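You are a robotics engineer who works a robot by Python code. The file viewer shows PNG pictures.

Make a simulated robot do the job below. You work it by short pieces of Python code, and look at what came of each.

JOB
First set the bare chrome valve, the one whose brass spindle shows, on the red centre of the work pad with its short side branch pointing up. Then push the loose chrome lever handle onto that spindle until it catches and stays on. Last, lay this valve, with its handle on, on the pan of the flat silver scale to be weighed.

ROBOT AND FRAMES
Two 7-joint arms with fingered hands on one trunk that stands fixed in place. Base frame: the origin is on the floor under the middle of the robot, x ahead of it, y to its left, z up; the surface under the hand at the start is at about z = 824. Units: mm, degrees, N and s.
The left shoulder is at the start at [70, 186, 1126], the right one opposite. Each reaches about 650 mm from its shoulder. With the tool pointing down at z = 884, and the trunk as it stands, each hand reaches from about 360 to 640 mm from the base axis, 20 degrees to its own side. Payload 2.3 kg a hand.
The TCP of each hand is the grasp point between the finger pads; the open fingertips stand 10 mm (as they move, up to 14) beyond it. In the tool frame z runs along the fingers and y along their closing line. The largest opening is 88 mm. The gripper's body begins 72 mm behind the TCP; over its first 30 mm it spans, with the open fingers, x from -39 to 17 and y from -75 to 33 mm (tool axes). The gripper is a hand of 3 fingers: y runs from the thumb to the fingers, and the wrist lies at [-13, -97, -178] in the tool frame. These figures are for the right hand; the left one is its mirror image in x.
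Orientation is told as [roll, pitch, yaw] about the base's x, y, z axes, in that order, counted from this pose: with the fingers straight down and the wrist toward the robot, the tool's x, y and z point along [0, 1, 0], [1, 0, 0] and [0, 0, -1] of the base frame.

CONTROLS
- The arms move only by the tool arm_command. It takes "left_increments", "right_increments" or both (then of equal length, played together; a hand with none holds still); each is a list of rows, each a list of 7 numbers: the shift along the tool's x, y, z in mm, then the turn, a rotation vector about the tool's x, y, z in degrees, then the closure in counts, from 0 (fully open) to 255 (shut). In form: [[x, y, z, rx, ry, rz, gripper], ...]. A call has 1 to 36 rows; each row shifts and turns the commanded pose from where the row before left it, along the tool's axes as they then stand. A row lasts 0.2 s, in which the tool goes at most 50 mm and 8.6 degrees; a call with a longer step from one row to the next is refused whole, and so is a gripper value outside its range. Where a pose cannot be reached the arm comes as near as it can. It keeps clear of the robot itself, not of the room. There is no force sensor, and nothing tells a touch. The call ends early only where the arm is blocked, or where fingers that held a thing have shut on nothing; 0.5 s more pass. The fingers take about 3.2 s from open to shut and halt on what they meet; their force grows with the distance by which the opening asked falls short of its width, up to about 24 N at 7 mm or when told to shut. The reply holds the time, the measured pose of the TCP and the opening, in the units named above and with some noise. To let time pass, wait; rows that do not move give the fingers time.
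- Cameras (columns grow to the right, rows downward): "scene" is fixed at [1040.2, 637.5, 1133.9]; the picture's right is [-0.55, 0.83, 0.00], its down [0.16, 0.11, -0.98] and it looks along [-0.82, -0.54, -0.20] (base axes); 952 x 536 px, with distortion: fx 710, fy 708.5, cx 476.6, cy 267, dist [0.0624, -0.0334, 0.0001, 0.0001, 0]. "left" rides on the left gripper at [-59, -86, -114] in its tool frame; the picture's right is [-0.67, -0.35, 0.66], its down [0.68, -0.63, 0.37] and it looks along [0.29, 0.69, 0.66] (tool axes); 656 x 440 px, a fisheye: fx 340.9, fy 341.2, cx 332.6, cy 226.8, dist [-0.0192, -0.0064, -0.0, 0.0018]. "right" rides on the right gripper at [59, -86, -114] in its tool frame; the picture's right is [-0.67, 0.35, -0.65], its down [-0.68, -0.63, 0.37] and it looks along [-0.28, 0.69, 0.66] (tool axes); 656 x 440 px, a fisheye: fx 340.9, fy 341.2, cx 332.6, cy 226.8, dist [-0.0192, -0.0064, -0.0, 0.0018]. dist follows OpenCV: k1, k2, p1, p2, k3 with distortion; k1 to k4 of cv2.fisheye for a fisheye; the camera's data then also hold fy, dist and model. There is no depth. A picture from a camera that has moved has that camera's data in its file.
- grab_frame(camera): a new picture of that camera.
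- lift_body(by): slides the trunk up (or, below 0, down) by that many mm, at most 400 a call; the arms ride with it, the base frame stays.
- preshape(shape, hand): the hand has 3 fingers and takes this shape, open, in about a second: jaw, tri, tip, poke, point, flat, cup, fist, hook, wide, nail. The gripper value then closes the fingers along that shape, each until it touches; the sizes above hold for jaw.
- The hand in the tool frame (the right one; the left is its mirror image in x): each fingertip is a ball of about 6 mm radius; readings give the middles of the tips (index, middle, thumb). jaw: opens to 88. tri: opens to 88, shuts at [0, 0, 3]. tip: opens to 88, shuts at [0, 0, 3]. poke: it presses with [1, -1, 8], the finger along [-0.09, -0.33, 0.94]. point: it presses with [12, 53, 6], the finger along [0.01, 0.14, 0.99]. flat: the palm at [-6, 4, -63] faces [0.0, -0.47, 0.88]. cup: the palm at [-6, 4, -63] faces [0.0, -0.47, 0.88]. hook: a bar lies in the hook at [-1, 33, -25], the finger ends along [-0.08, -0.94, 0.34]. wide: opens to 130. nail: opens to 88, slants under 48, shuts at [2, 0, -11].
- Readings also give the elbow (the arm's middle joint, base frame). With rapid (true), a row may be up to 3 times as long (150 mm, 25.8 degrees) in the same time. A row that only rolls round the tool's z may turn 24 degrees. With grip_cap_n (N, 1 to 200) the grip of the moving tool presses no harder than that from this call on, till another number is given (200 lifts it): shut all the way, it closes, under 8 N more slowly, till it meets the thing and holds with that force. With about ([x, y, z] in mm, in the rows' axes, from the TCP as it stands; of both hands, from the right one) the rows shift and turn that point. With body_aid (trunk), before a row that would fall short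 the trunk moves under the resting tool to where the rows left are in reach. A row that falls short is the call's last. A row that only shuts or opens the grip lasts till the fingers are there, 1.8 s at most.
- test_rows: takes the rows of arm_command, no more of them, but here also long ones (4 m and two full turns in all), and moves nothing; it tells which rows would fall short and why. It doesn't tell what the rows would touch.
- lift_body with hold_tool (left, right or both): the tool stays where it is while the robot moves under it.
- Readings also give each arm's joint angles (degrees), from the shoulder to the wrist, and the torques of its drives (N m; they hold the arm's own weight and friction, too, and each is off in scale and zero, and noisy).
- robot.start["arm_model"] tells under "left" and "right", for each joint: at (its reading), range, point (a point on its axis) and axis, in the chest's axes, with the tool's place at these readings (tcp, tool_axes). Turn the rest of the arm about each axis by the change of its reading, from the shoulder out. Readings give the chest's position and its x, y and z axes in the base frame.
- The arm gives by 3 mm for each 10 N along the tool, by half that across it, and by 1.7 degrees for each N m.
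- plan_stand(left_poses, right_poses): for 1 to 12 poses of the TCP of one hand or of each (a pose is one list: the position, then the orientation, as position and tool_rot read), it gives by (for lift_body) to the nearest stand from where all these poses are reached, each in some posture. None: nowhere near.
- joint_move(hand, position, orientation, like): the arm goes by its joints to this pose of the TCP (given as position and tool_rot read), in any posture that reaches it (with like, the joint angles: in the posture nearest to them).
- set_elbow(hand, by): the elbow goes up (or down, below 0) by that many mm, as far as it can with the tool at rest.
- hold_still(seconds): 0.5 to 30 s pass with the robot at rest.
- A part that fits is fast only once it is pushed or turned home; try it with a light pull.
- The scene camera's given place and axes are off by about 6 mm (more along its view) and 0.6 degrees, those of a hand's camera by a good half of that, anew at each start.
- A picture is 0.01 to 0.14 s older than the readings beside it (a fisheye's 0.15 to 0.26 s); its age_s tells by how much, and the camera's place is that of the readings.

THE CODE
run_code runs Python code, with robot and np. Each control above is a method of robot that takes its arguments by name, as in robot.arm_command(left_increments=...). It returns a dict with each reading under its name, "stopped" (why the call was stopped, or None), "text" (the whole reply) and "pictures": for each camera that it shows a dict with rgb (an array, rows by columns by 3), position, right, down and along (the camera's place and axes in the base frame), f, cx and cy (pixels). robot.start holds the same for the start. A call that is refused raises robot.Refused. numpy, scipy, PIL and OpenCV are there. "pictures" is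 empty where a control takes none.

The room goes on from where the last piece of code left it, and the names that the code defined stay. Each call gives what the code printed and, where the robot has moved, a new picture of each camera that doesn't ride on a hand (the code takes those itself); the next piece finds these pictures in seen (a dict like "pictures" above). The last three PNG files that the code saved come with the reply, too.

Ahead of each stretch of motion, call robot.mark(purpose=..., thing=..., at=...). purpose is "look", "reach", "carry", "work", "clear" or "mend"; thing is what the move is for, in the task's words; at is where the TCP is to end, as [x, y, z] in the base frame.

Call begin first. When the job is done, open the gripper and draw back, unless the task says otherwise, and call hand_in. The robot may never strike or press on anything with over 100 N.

Request:
begin()

```text
The code runs in /workdir/runs/start0.
t: 0.0
left_position: [277.6, 362.0, 1115.6]
left_tool_rot: [0.2, 0.1, -0.2]
left_width: 87.4
left_shape: jaw
left_fingertips: [[-4.9, 49.0, 2.2], [8.6, 49.5, 3.1], [0.3, -49.9, 1.4]]
left_joint angles: [158.5, -11.0, -80.7, 116.2, -117.0, 74.8, 80.8]
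left_joint torques: [3.0, -1.73, -1.14, -1.96, 0.37, 0.03, 0.0]
left_elbow: [157.8, 165.0, 1342.5]
right_position: [436.4, 35.7, 1046.0]
right_tool_rot: [-0.1, 0.0, -0.1]
right_width: 87.5
right_shape: jaw
right_fingertips: [[5.0, 49.0, 1.9], [-9.2, 50.2, 3.3], [-0.1, -50.2, 1.3]]
right_joint angles: [144.9, -8.9, 46.6, 87.3, 116.8, 47.6, -101.4]
right_joint torques: [5.09, 2.18, 0.81, -2.28, -0.25, -0.13, 0.04]
right_elbow: [212.8, -131.7, 1299.0]
trunk travel left (down, up): [-684.0, 156.0]
chest position: [4.5, 2.1, 1126.7]
chest axes: [[1.0, -0.0002, -0.0037], [0.0002, 1.0, -0.002], [0.0037, 0.002, 1.0]]
at 0 s; pictures: scene
```

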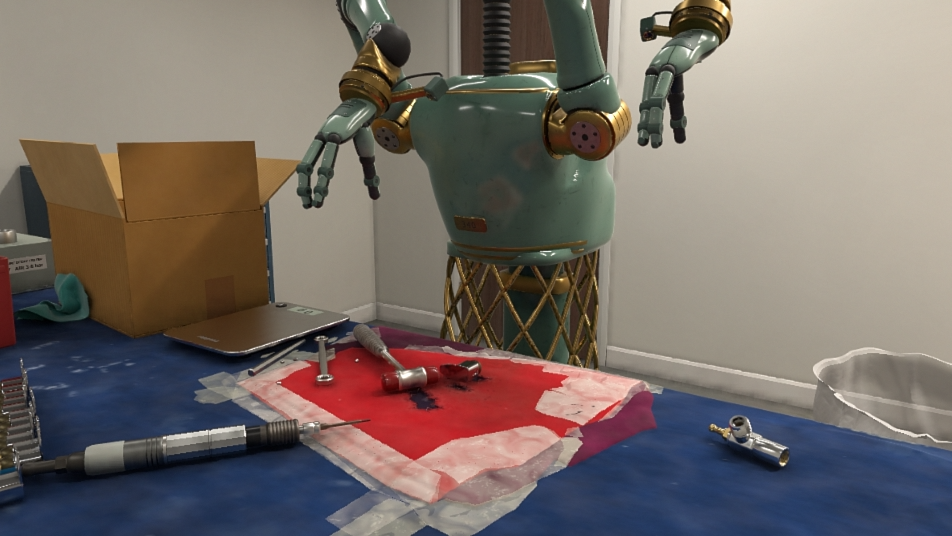

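```python
from PIL import Image
import cv2, json
print(robot.start.keys())
print(robot.start['arm_model'])
def save(p,name,scale=1,crop=None):
    im=Image.fromarray(p['rgb'] if isinstance(p,dict) else p)
    if crop: im=im.crop(crop)
    if scale!=1: im=im.resize((int(im.width*scale),int(im.height*scale)),Image.LANCZOS)
    im.save(name)
P={}
for c in ['scene','left','right']:
    r=robot.grab_frame(camera=c)
    P[c]=r['pictures'][c]
    print({k:v for k,v in P[c].items() if k!='rgb'})
save(P['scene'],'s.png',2);save(P['left'],'l.png',2);save(P['right'],'r.png',2)
```

```text
dict_keys(['stopped', 'text', 't', 'left_position', 'left_tool_rot', 'left_width', 'left_shape', 'left_fingertips', 'left_joint angles', 'left_joint torques', 'left_elbow', 'right_position', 'right_tool_rot', 'right_width', 'right_shape', 'right_fingertips', 'right_joint angles', 'right_joint torques', 'right_elbow', 'trunk travel left (down, up)', 'chest position', 'chest axes', 'pictures', 'arm_model'])
{'left': {'at': [158.47, -11.02, -80.74, 116.23, -117.04, 74.78, 80.83], 'range': [[-66.0, 170.0], [-23.0, 147.0], [-147.0, 147.0], [2.0, 144.0], [-164.0, 164.0], [-115.0, 115.0], [-172.0, 172.0]], 'point': [[65.8, 130.0, 0.2], [65.8, 183.7, 0.3], [90.3, 170.4, 63.1], [152.5, 161.9, 212.2], [164.7, 232.2, 212.2], [170.2, 369.2, 169.5], [203.6, 369.4, 125.9]], 'axis': [[0.0, -1.0, -0.002], [-0.9316, -0.0007, 0.3636], [-0.3569, 0.1929, -0.914], [-0.9082, 0.1572, 0.3878], [-0.0383, -0.954, 0.2972], [-0.784, -0.1557, -0.6009], [-0.6078, -0.0034, 0.794]], 'slides': [False, False, False, False, False, False, False], 'tcp': [268.4, 357.3, -7.6], 'tool_axes': [[0.0009, 1.0, 0.005], [1.0, -0.0009, 0.0076], [0.0076, 0.005, -1.0]]}, 'right': {'at': [144.91, -8.87, 46.61, 87.35, 116.77, 47.61, -101.36], 'range':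 [[-66.0, 170.0], [-23.0, 147.0], [-147.0, 147.0], [2.0, 144.0], [-164.0, 164.0], [-115.0, 115.0], [-172.0, 172.0]], 'point': [[65.8, -134.5, -0.3], [65.8, -188.2, -0.4], [104.6, -177.7, 55.3], [206.5, -136.7, 174.0], [254.5, -85.0, 163.1], [329.9, 19.2, 99.1], [363.3, 19.3, 55.4]], 'axis': [[0.0, -1.0, -0.002], [0.8204, 0.0012, -0.5717], [0.5649, 0.1526, 0.8109], [-0.6568, 0.678, 0.33], [0.5251, 0.7253, -0.4452], [-0.779, 0.199, -0.5946], [0.6071, 0.0023, -0.7946]], 'slides': [False, False, False, False, False, False, False], 'tcp': [428.0, 32.4, -78.0], 'tool_axes': [[0.0003, 1.0, 0.0031], [1.0, -0.0003, 0.0066], [0.0066, 0.0031, -1.0]]}}
{'position': array([1040.2,  637.5, 1133.9]), 'right': array([-0.5532,  0.833 ,  0.    ]), 'down': array([ 0.1636,  0.1086, -0.9805]), 'along': array([-0.8168, -0.5424, -0.1964]), 'f': 710.0, 'cx': 476.6, 'cy': 267.0, 'fy': 708.5, 'dist': array([ 0.0624, -0.0334,  0.0001,  0.0001,  0.    ]), 'model': 'radial', 'age_s': 0.034}
{'position': array([ 190.6,  302.2, 1228.5]), 'right': array([-0.3477, -0.6685, -0.6574]), 'down': array([-0.6292,  0.6862, -0.365 ]), 'along': array([ 0.6951,  0.2867, -0.6593]), 'f': 340.9, 'cx': 332.6, 'cy': 226.8, 'fy': 341.2, 'dist': array([-0.0192, -0.0064, -0.    ,  0.0018]), 'model': 'fisheye', 'age_s': 0.244}
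{'position': array([ 349.9,   95.4, 1159. ]), 'right': array([ 0.3488, -0.6693,  0.6561]), 'down': array([-0.6305, -0.6855, -0.3641]), 'along': array([ 0.6934, -0.2866, -0.661 ]), 'f': 340.9, 'cx': 332.6, 'cy': 226.8, 'fy': 341.2, 'dist': array([-0.0192, -0.0064, -0.    ,  0.0018]), 'model': 'fisheye', 'age_s': 0.179}
at 0 s; pictures: s.png, l.png, r.png
```

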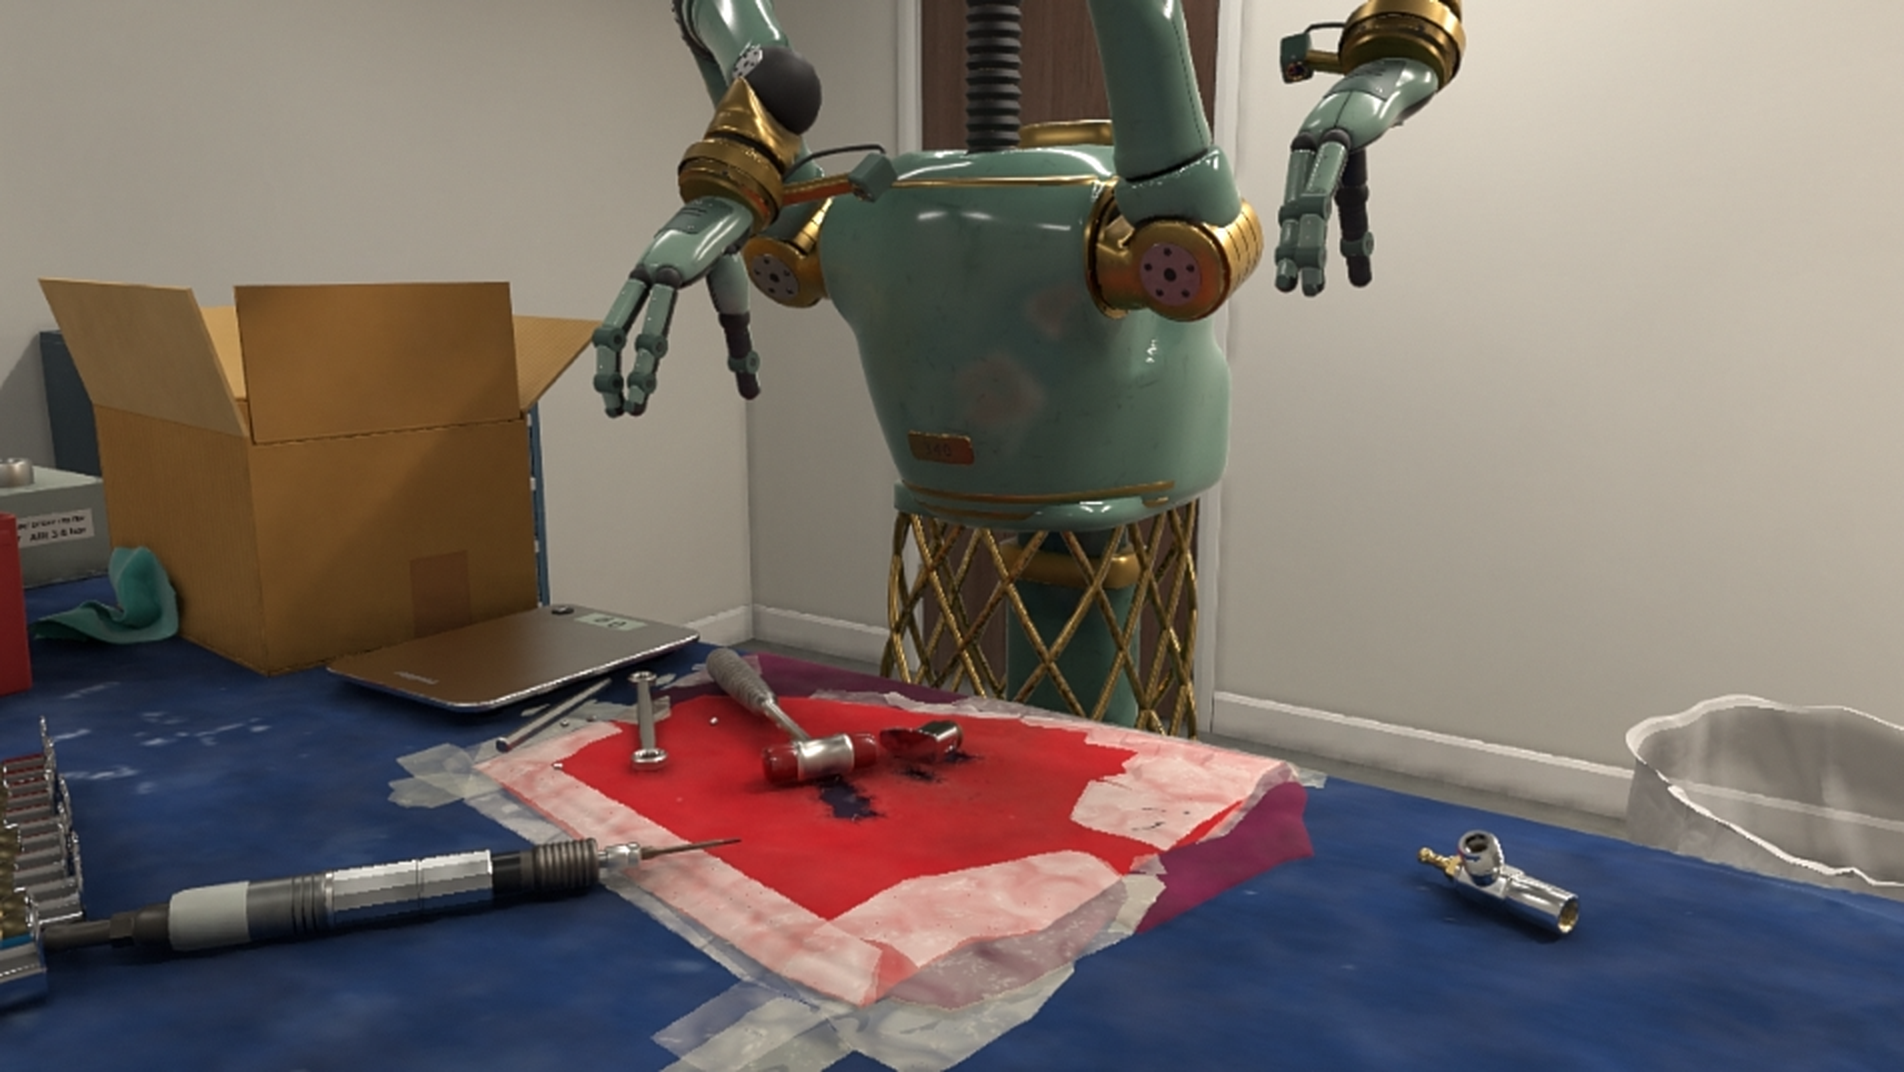

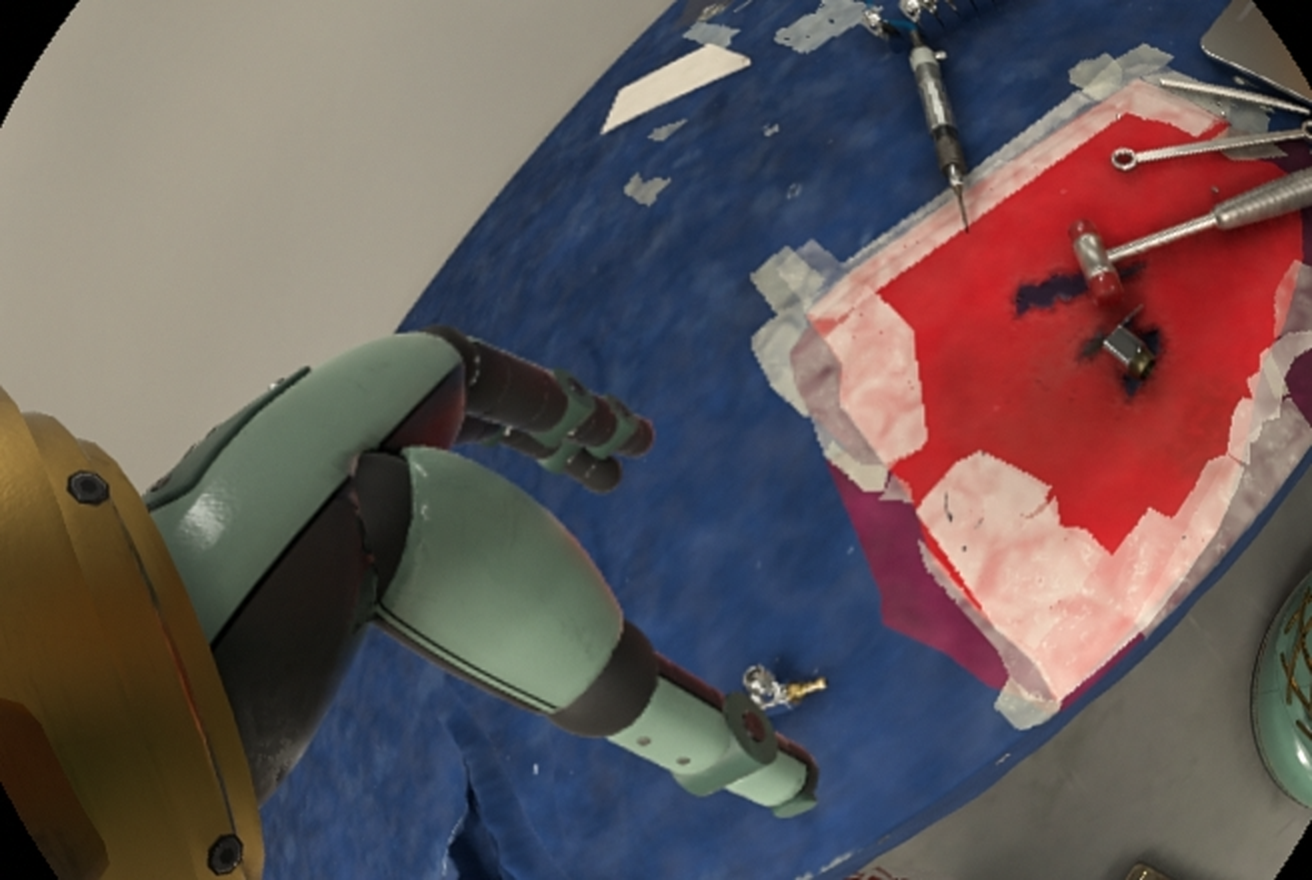

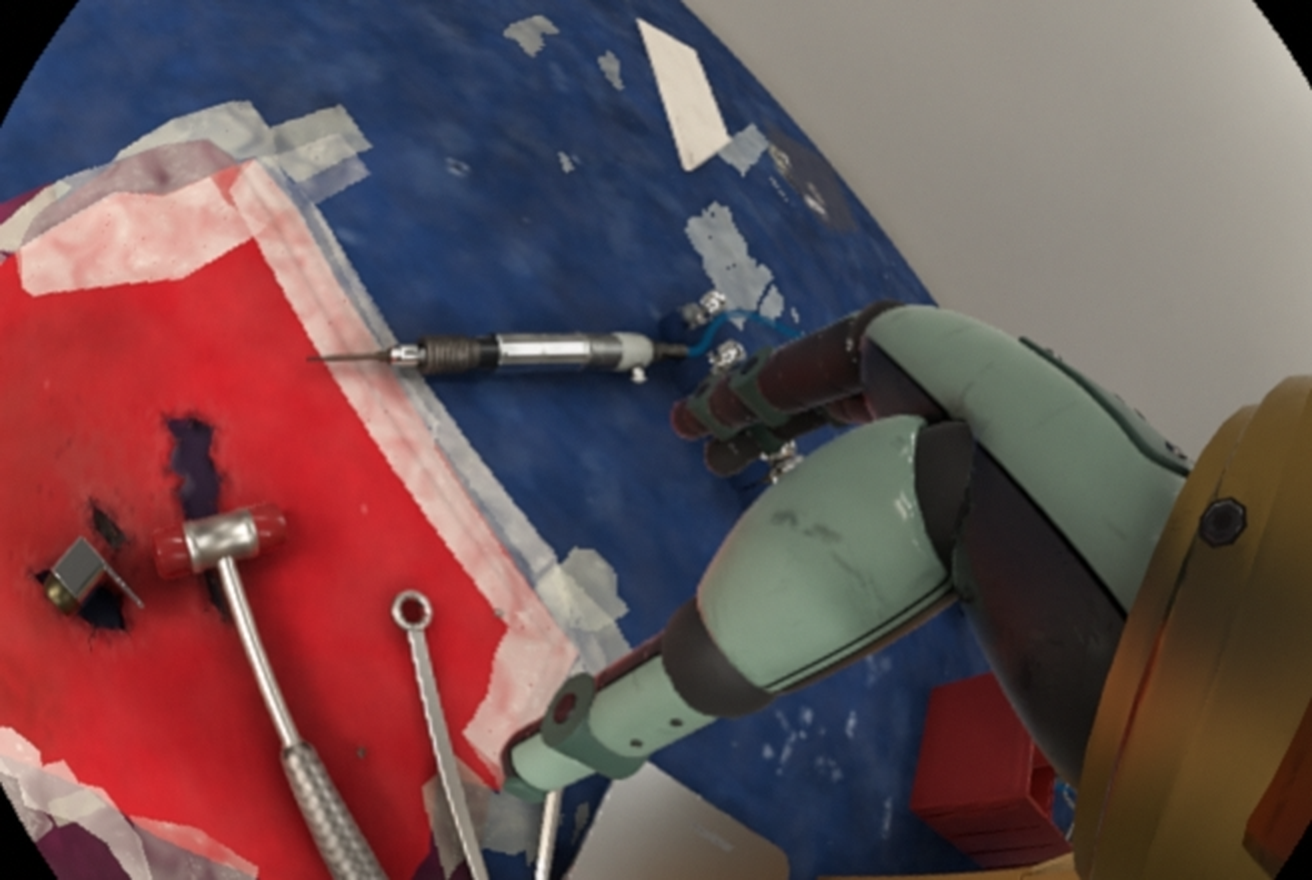

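```python
def avg(cam,n=8):
    ps=[robot.grab_frame(camera=cam)['pictures'][cam] for _ in range(n)]
    p=dict(ps[-1]); p['rgb']=np.mean([q['rgb'].astype(float) for q in ps],0).round().astype(np.uint8)
    for k in ['position','right','down','along']: p[k]=np.mean([q[k] for q in ps],0)
    return p
for c in P: P[c]=avg(c)
P0=dict(P)
from PIL import ImageDraw
def zoom(p,crop,scale,pts=None,grid=10):
    im=Image.fromarray(p['rgb']).crop(crop)
    im=im.resize((int(im.width*scale),int(im.height*scale)),Image.BICUBIC)
    d=ImageDraw.Draw(im)
    if grid:
        for x in range((crop[0]//grid+1)*grid,crop[2],grid):
            X=(x+.5-crop[0])*scale; d.line([(X,0),(X,6)],fill=(255,255,0)); d.text((X-8,7),str(x),fill=(255,255,0))
        for y in range((crop[1]//grid+1)*grid,crop[3],grid):
            Y=(y+.5-crop[1])*scale; d.line([(0,Y),(6,Y)],fill=(255,255,0)); d.text((8,Y-5),str(y),fill=(255,255,0))
    if pts is not None:
        for (x,y) in pts:
            X=(x+.5-crop[0])*scale;Y=(y+.5-crop[1])*scale
            d.ellipse([X-1.5,Y-1.5,X+1.5,Y+1.5],fill=(0,255,0))
    return im
def hcat(ims):
    W=sum(i.width for i in ims);H=max(i.height for i in ims)
    o=Image.new('RGB',(W,H));x=0
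    for i in ims:o.paste(i,(x,0));x+=i.width
    return o
hcat([zoom(P['scene'],(700,400,800,480),9),zoom(P['left'],(355,315,425,375),9)]).save('a.png')
zoom(P['scene'],(420,345,500,400),14).save('b.png')
hcat([zoom(P['left'],(535,140,595,205),12),zoom(P['right'],(10,250,85,325),11)]).save('c.png')
```

```text
at 0 s; pictures: a.png, b.png, c.png
```

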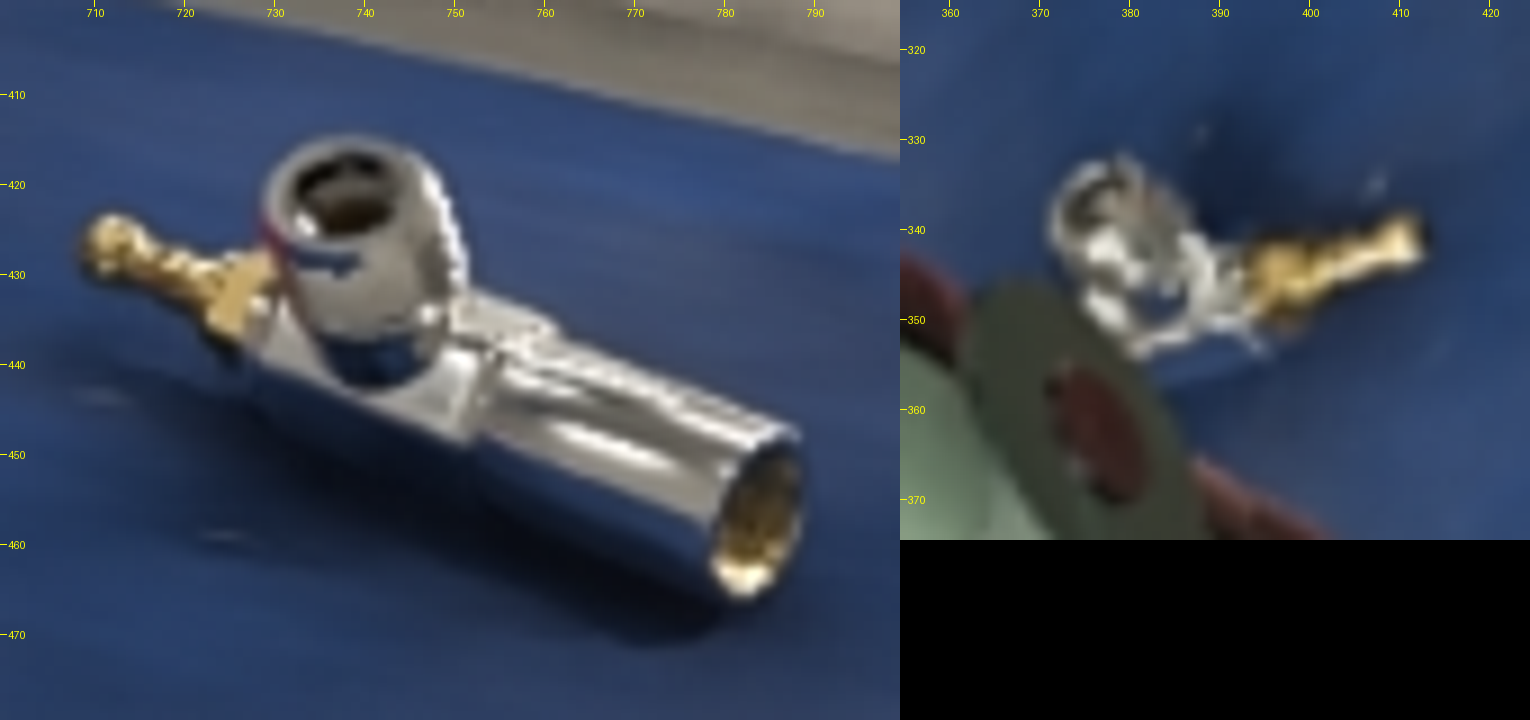

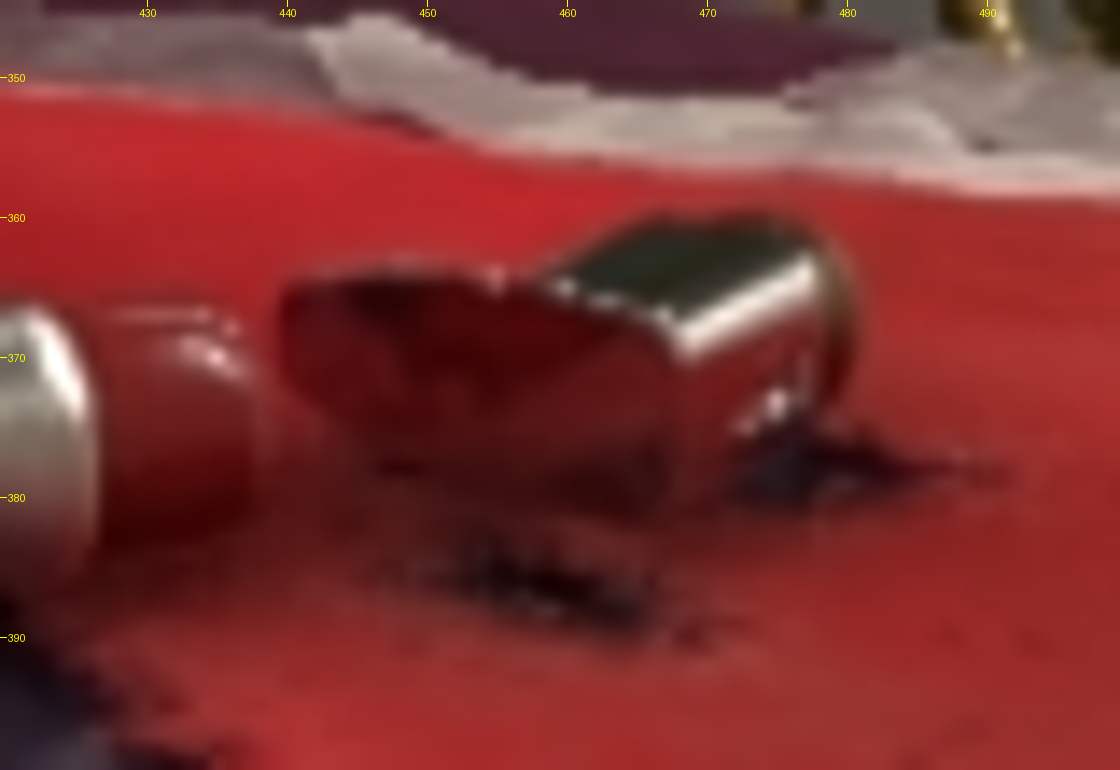

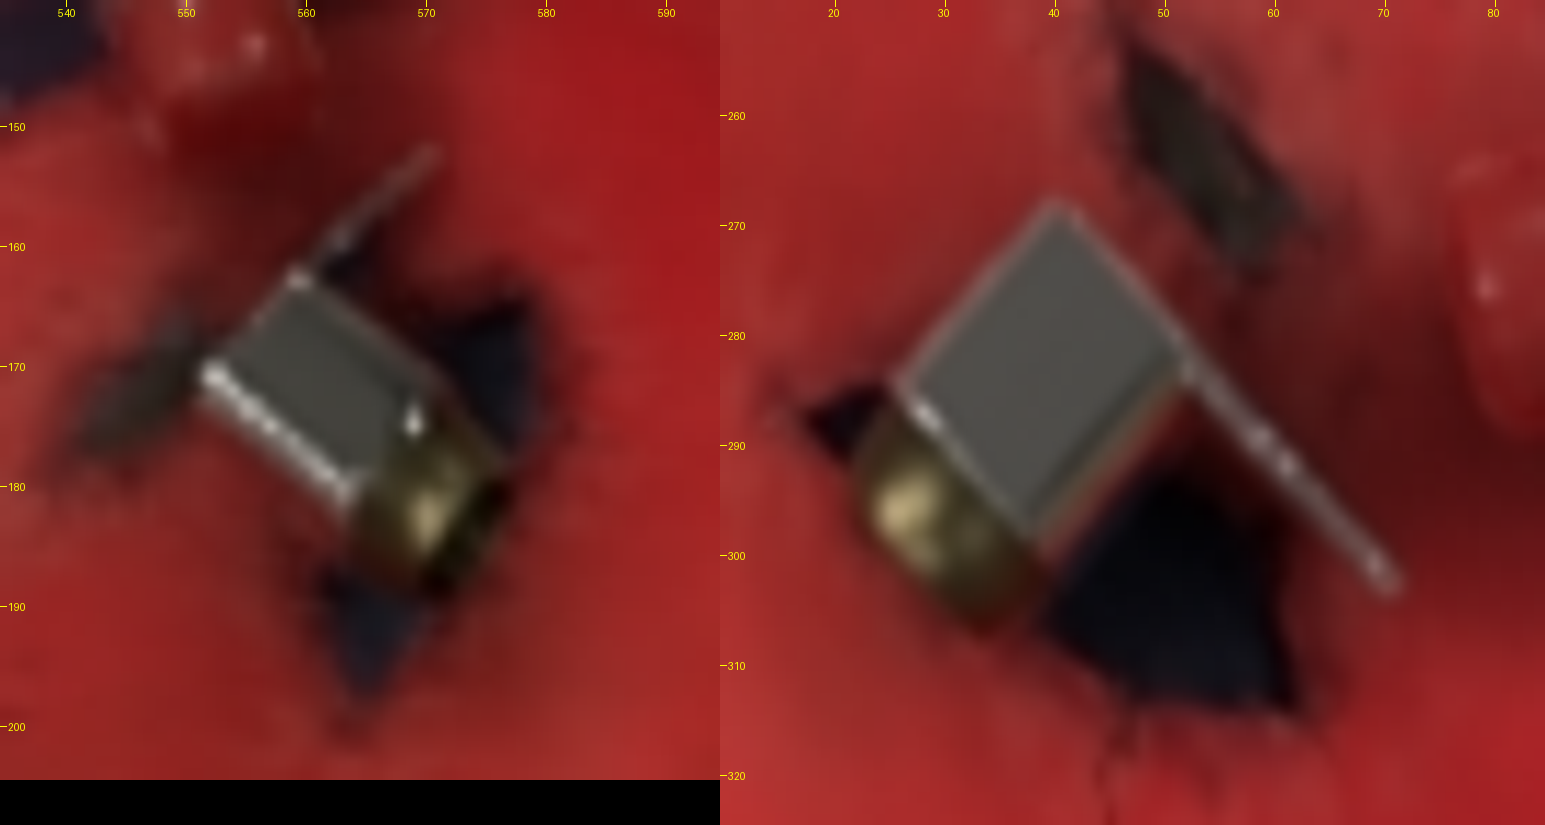

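```python
from scipy.spatial.transform import Rotation as Rot
from scipy.optimize import least_squares
np.set_printoptions(precision=2,suppress=True,linewidth=150)
def Kof(p): return np.array([[p['f'],0,p['cx']],[0,p['fy'],p['cy']],[0,0,1.]])
def Rof(p):
    R=np.array([p['right'],p['down'],p['along']],float).T
    u,s,vt=np.linalg.svd(R);return u@vt
def ray(p,uv):
    a=np.array(uv,float).reshape(-1,1,2)
    if p['model']=='fisheye': n=cv2.fisheye.undistortPoints(a,Kof(p),np.array(p['dist'],float))
    else: n=cv2.undistortPoints(a,Kof(p),np.array(p['dist'],float))
    d=Rof(p)@np.array([n[0,0,0],n[0,0,1],1.]);return d/np.linalg.norm(d)
def proj(p,X):
    X=np.array(X,float).reshape(-1,3)
    c=(X-p['position'])@Rof(p)
    k=p['dist']
    if p['model']=='fisheye':
        r=np.hypot(c[:,0],c[:,1])+1e-12;th=np.arctan2(r,c[:,2])
        td=th*(1+k[0]*th**2+k[1]*th**4+k[2]*th**6+k[3]*th**8)
        x=c[:,0]/r*td;y=c[:,1]/r*td
    else:
        x=c[:,0]/c[:,2];y=c[:,1]/c[:,2];r2=x*x+y*y
        s=1+k[0]*r2+k[1]*r2**2+k[4]*r2**3
        x,y=x*s+2*k[2]*x*y+k[3]*(r2+2*x*x),y*s+k[2]*(r2+2*y*y)+2*k[3]*x*y
    return np.c_[p['f']*x+p['cx'],p['fy']*y+p['cy']]
def onz(p,uv,z):
    d=ray(p,uv);o=p['position'];return o+d*(z-o[2])/d[2]
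def tri(*obs):
    A=np.zeros((3,3));b=np.zeros(3)
    for p,uv in obs:
        d=ray(p,uv);M=np.eye(3)-np.outer(d,d);A+=M;b+=M@p['position']
    X=np.linalg.solve(A,b)
    return X,[ (proj(p,X)[0]-uv).round(1).tolist() for p,uv in obs]
S,L,R_=P['scene'],P['left'],P['right']
print('spindle tip',tri((S,(711.5,426.7)),(L,(410.5,341.3))))
print('collar',tri((S,(726,432)),(L,(397,345.5))))
print('branch',tri((S,(737.8,421)),(L,(376,337.5))))
print('pipe end',onz(S,(783.5,457.5),833),onz(S,(783.5,457.5),820))
print('hub corner',tri((S,(468,369)),(L,(552,171)),(R_,(40,267.5))))
print('hub corner2',tri((S,(477.5,363.5)),(L,(563.5,181)),(R_,(25.5,284.5))))
print('lever tip',tri((S,(440,366)),(L,(571,152)),(R_,(71,303))))
print('screwdriver tip',tri((S,(370.5,420)),(L,(484,116)),(R_,(153,179.3))))
print('spanner ring',tri((S,(324,378)),(L,(562,79)),(R_,(205.5,305))))
print('red corner',tri((S,(414.5,460)),(L,(438.5,146)),(R_,(127,118.5))))
def ortho(p,z,x0,x1,y0,y1,s=2):
    xs=np.arange(x1,x0,-1/s);ys=np.arange(y1,y0,-1/s)
    XX,YY=np.meshgrid(xs,ys,indexing='ij')
    uv=proj(p,np.c_[XX.ravel(),YY.ravel(),np.full(XX.size,z)]).astype(np.float32)
    im=cv2.remap(p['rgb'],uv[:,0].reshape(XX.shape),uv[:,1].reshape(XX.shape),cv2.INTER_CUBIC)
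    im=Image.fromarray(im);d=ImageDraw.Draw(im,'RGBA')
    g=50 if s<4 else 10
    for x in range(int(np.ceil(x0/g)*g),int(x1),g):
        d.line([(0,(x1-x)*s),(im.width,(x1-x)*s)],fill=(255,255,0,60));d.text((2,(x1-x)*s),str(x),fill=(255,255,0))
    for y in range(int(np.ceil(y0/g)*g),int(y1),g):
        d.line([((y1-y)*s,0),((y1-y)*s,im.height)],fill=(255,255,0,60));d.text(((y1-y)*s+2,2),str(y),fill=(255,255,0))
    return im
ortho(L,824,150,650,-250,500).save('a.png');ortho(R_,824,150,650,-350,400).save('b.png');ortho(S,824,150,650,-350,500,1.8).save('c.png')
```

```text
spindle tip (array([350.12, 458.5 , 834.66]), [[-3.3, 0.3], [-1.5, 1.9]])
collar (array([357.11, 475.86, 836.21]), [[-1.7, 0.2], [-0.8, 0.9]])
branch (array([375.74, 488.83, 857.33]), [[-3.3, 0.5], [-1.5, 1.6]])
pipe end [374.83 533.05 833.  ] [346.09 528.54 820.  ]
hub corner (array([380.82, 180.28, 850.35]), [[-5.0, -0.5], [-1.4, 1.8], [-3.9, 0.7]])
hub corner2 (array([359.95, 180.34, 850.68]), [[-4.6, -0.1], [-1.2, 1.4], [-4.1, 0.4]])
lever tip (array([380.6 , 139.65, 845.89]), [[-4.3, -0.3], [-0.6, 0.8], [-4.5, 0.2]])
screwdriver tip (array([534.66, 167.14, 838.96]), [[-4.0, -0.7], [-0.9, -0.2], [-3.9, 0.9]])
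spanner ring (array([472.38,  38.93, 839.15]), [[-2.8, -0.8], [-0.4, -0.3], [-3.8, 0.7]])
red corner (array([567.9 , 249.7 , 831.02]), [[-5.1, -0.1], [-1.3, -0.5], [-4.4, 1.0]])
at 0 s; pictures: a.png, b.png, c.png
```

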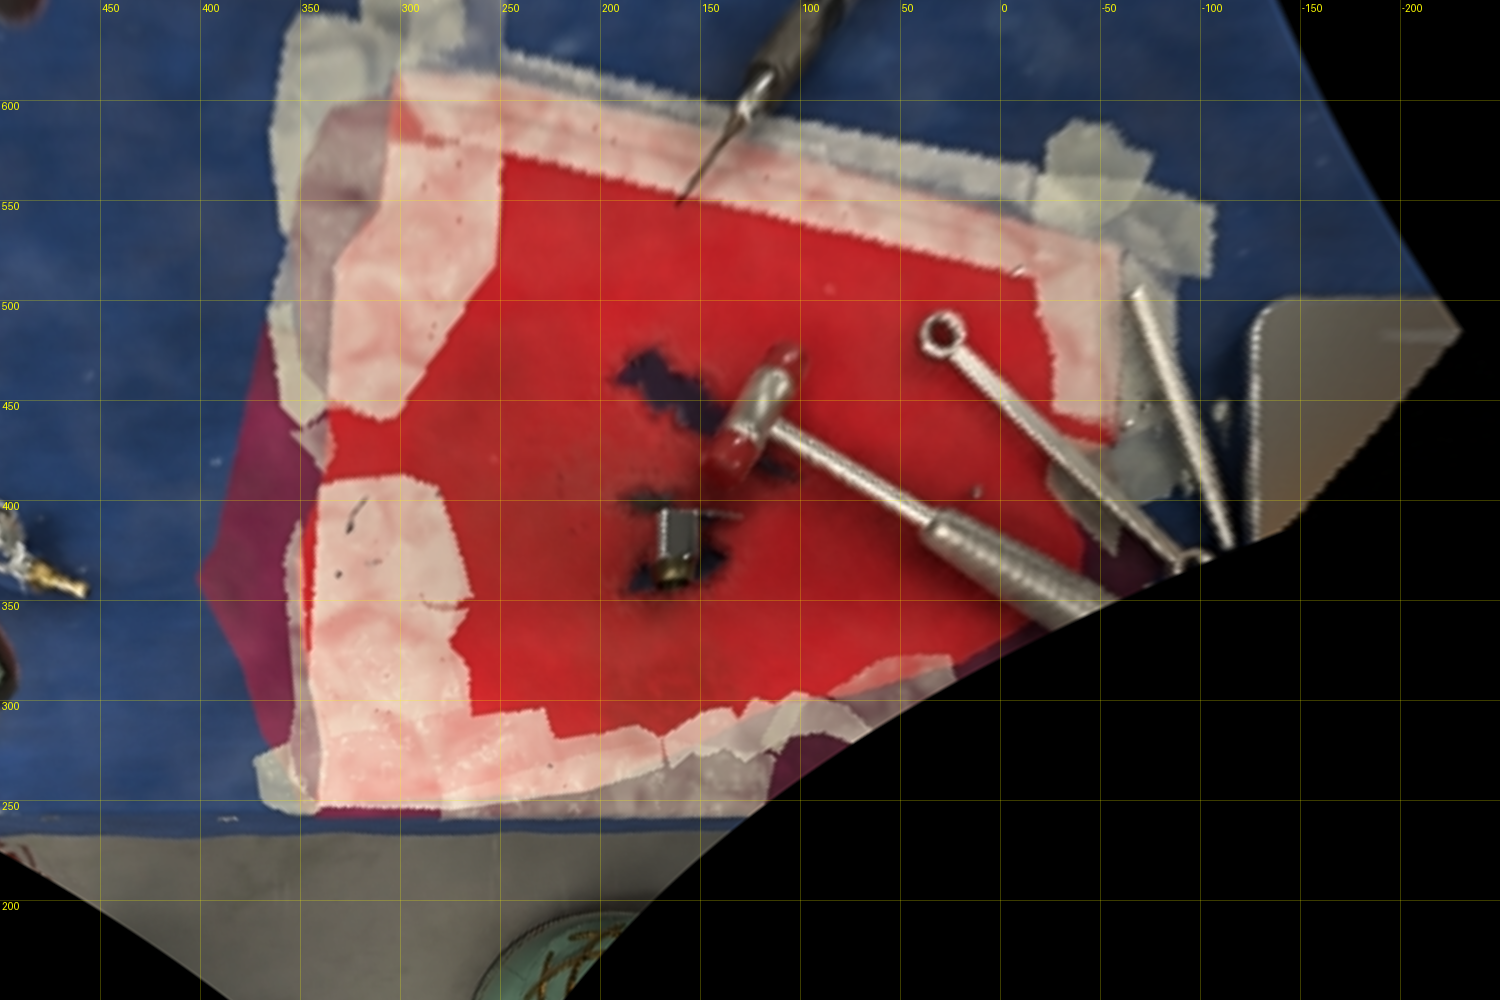

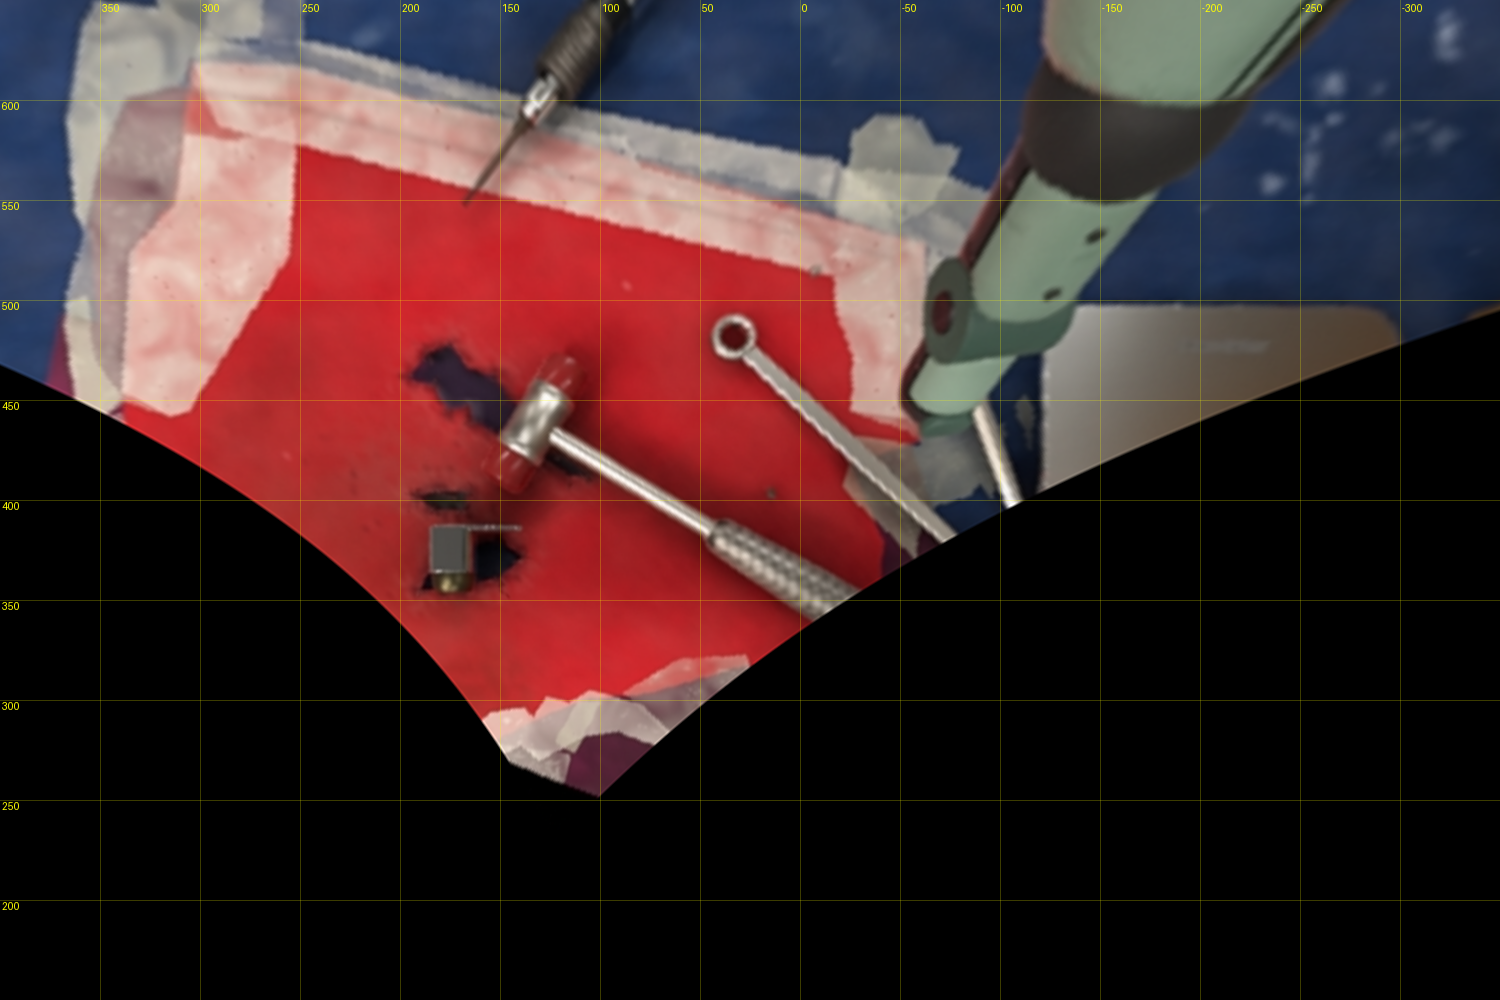

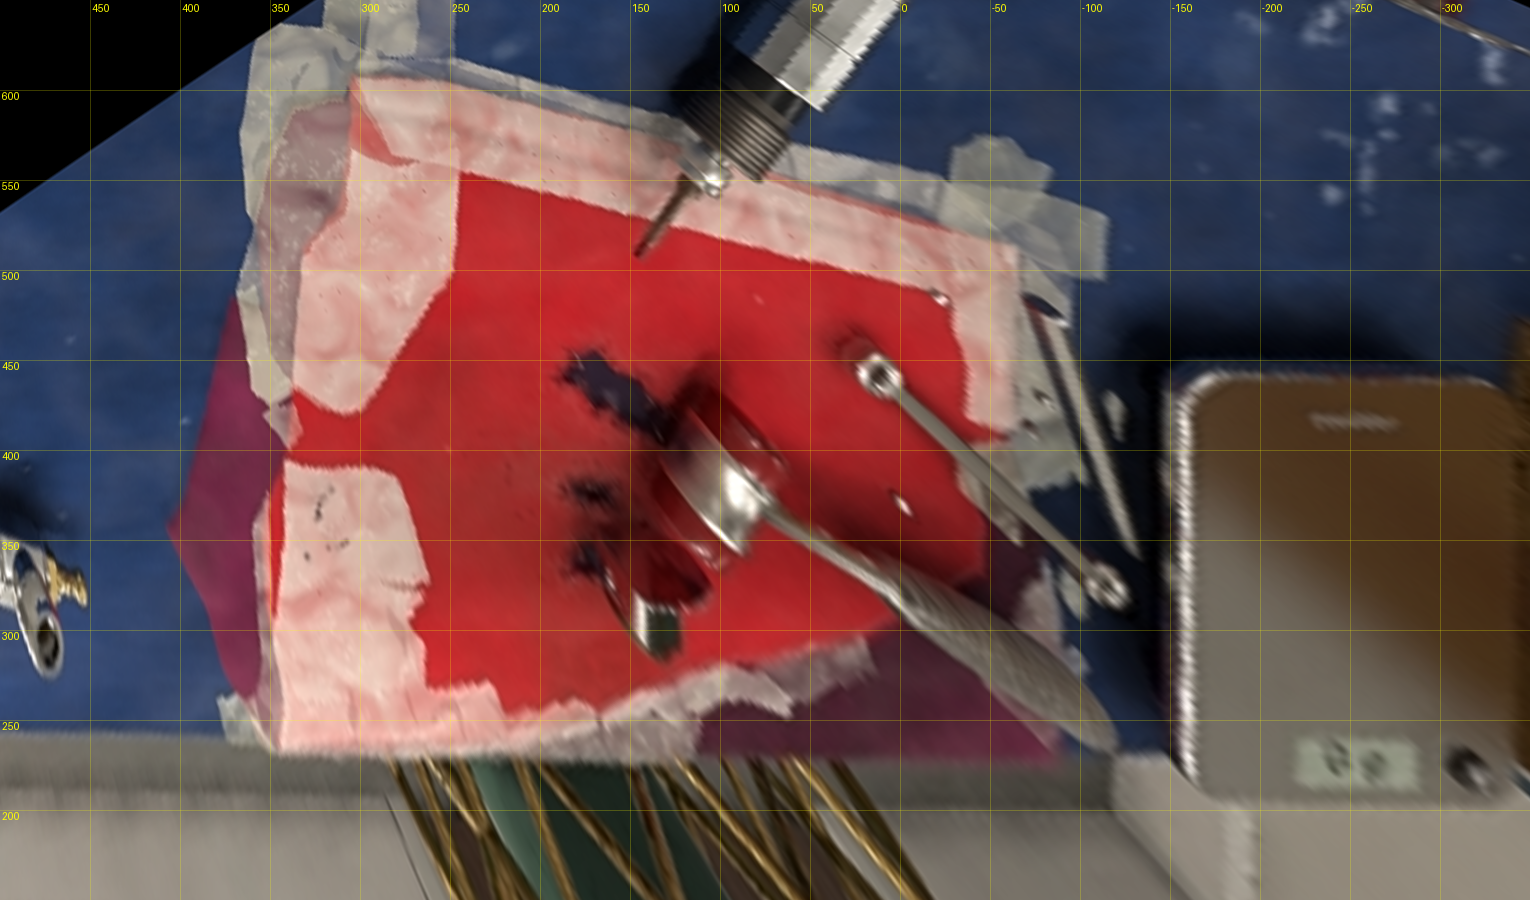

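```python
R0=np.array([[0,1,0],[1,0,0],[0,0,-1.]]).T
def Rtool(rpy): return Rot.from_euler('xyz',rpy,degrees=True).as_matrix()@R0
def rpy_of(R): return Rot.from_matrix(R@R0.T).as_euler('xyz',degrees=True)
r=robot.grab_frame(camera='left');print(r.keys());print(r['text'])
def patch(p,c,half,s):
    xs=c[0]+np.arange(-half*s,half*s+1)/s;ys=c[1]+np.arange(-half*s,half*s+1)/s
    XX,YY=np.meshgrid(xs,ys,indexing='ij')
    uv=proj(p,np.c_[XX.ravel(),YY.ravel(),np.full(XX.size,c[2])]).astype(np.float32)
    H,W=p['rgb'].shape[:2]
    ok=(uv[:,0]>1).all()and(uv[:,0]<W-2).all()and(uv[:,1]>1).all()and(uv[:,1]<H-2).all()
    im=cv2.remap(p['rgb'],uv[:,0].reshape(XX.shape),uv[:,1].reshape(XX.shape),cv2.INTER_CUBIC).astype(np.float32)
    return cv2.GaussianBlur(im,(0,0),0.8*s),ok
def match(pa,ca,pb,cb,half=12,srch=8,s=3):
    A,ok=patch(pa,ca,half,s);B,ok2=patch(pb,cb,half+srch,s)
    if not(ok and ok2): return None
    m=cv2.matchTemplate(B,A,cv2.TM_CCOEFF_NORMED);i,j=np.unravel_index(m.argmax(),m.shape)
    if i in(0,m.shape[0]-1) or j in(0,m.shape[1]-1): return None
    di=.5*(m[i-1,j]-m[i+1,j])/(m[i-1,j]-2*m[i,j]+m[i+1,j]);dj=.5*(m[i,j-1]-m[i,j+1])/(m[i,j-1]-2*m[i,j]+m[i,j+1])
    X=np.array([cb[0]+(i+di)/s-srch,cb[1]+(j+dj)/s-srch,cb[2]])
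    return proj(pb,X)[0],m.max(),X
# features in left ortho coords (x,y,on table?)
F=[(573,249,0),(518,252,0),(441,308,0),(410,290,0),(445,334,0),(408,340,0),(348,268,0),(293,264,0),(294,227,0),(283,178,0),(298,128,0),(465,183,0),(400,182,0),(582,293,0),(612,300,0),(395,322,0),(512,-17,0),(526,-58,0),(505,85,0),
(419,392,1),(362,400,1),(272,371,1),(588,-40,1),(572,-74,1),(547,-105,1),(514,-103,1),(445,-110,1),(635,355,1),(566,-20,1),(628,250,1),(485,366,1)]
obs=[]
for k,(x,y,t) in enumerate(F):
    c=np.array([x,y,824.]);o={'L0':proj(L,c)[0]}
    m=match(L,c,R_,c+[1,1,0],10,7)
    if m and m[1]>.8:o['R0']=m[0]
    m2=match(L,c,S,c+([-12,-2,0] if t else [-21,-3,0]),10,11)
    if m2 and m2[1]>.8:o['S']=m2[0]
    print(k,(x,y,t),m and (round(float(m[1]),2),(m[2]-c)[:2]),m2 and (round(float(m2[1]),2),(m2[2]-c)[:2]))
    obs.append(o)
rs=robot.start
tips={}
for h in['left','right']:
    tips[h]=np.array(rs[h+'_position'])+np.array(rs[h+'_fingertips'])@Rtool(rs[h+'_tool_rot']).T
hcat([zoom(S,(290,160,390,220),8,proj(S,tips['right'])),zoom(S,(625,100,700,160),8,proj(S,tips['left']))]).save('a.png')
hcat([zoom(L,(270,185,420,420),4,proj(L,tips['left'])),zoom(R_,(240,185,390,420),4,proj(R_,tips['right']))]).save('b.png')
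```

```text
dict_keys(['stopped', 'text', 'taken', 'pictures'])
taken
0 (573, 249, 0) (0.99, array([3.67, 2.97])) (0.98, array([-19.16,  -4.22]))
1 (518, 252, 0) (1.0, array([3.92, 3.31])) (0.99, array([-19.74,  -3.75]))
2 (441, 308, 0) None (0.99, array([-20.14,  -1.71]))
3 (410, 290, 0) None (0.99, array([-21.58,  -2.34]))
4 (445, 334, 0) None (0.95, array([-14.63,   2.69]))
5 (408, 340, 0) None (0.93, array([-14.86,   1.95]))
6 (348, 268, 0) None (0.98, array([-23.84,  -2.46]))
7 (293, 264, 0) None (0.98, array([-24.76,  -1.13]))
8 (294, 227, 0) None (0.97, array([-24.92,  -1.7 ]))
9 (283, 178, 0) None (0.95, array([-25.71,  -0.65]))
10 (298, 128, 0) (0.99, array([0.35, 3.07])) (0.92, array([-25.3 ,  -3.98]))
11 (465, 183, 0) (0.98, array([1.91, 3.09])) (0.95, array([-20.41,  -3.03]))
12 (400, 182, 0) (0.96, array([1.41, 3.01])) (0.93, array([-21.71,  -4.08]))
13 (582, 293, 0) (0.99, array([3.7 , 3.15])) (0.95, array([-18.39,  -4.89]))
14 (612, 300, 0) (0.98, array([4.83, 1.35])) None
15 (395, 322, 0) None (0.9, array([-21.21,  -1.62]))
16 (512, -17, 0) (0.97, array([1.34, 0.46])) (0.88, array([-31.04, -12.1 ]))
17 (526, -58, 0) (0.96, array([ 2.56, -1.92])) (0.94, array([-14.72,  -6.02]))
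18 (505, 85, 0) (0.97, array([1.75, 1.46])) (0.94, array([-21.8 ,  -6.65]))
19 (419, 392, 1) None (0.93, array([-2.84,  4.82]))
20 (362, 400, 1) None (0.98, array([-5.36,  5.5 ]))
21 (272, 371, 1) None (0.96, array([-10.51,   6.19]))
22 (588, -40, 1) (0.99, array([ 3.11, -2.05])) (0.99, array([-14.77,  -7.73]))
23 (572, -74, 1) (0.99, array([ 2.81, -2.71])) (0.99, array([-14.85,  -7.96]))
24 (547, -105, 1) None (0.98, array([-15.98,  -7.98]))
25 (514, -103, 1) None (0.99, array([-16.85,  -7.92]))
26 (445, -110, 1) (0.7, array([1.01, 0.08])) (0.87, array([-20.66,  -8.58]))
27 (635, 355, 1) (0.99, array([5.5 , 1.67])) None
28 (566, -20, 1) (0.99, array([ 2.9 , -2.11])) (0.99, array([-14.45,  -5.21]))
29 (628, 250, 1) (0.98, array([4.74, 0.5 ])) (0.95, array([-7.6 , -0.25]))
30 (485, 366, 1) (0.98, array([-2.62,  2.03])) (0.99, array([-5.23,  2.44]))
at 0 s; pictures: a.png, b.png
```

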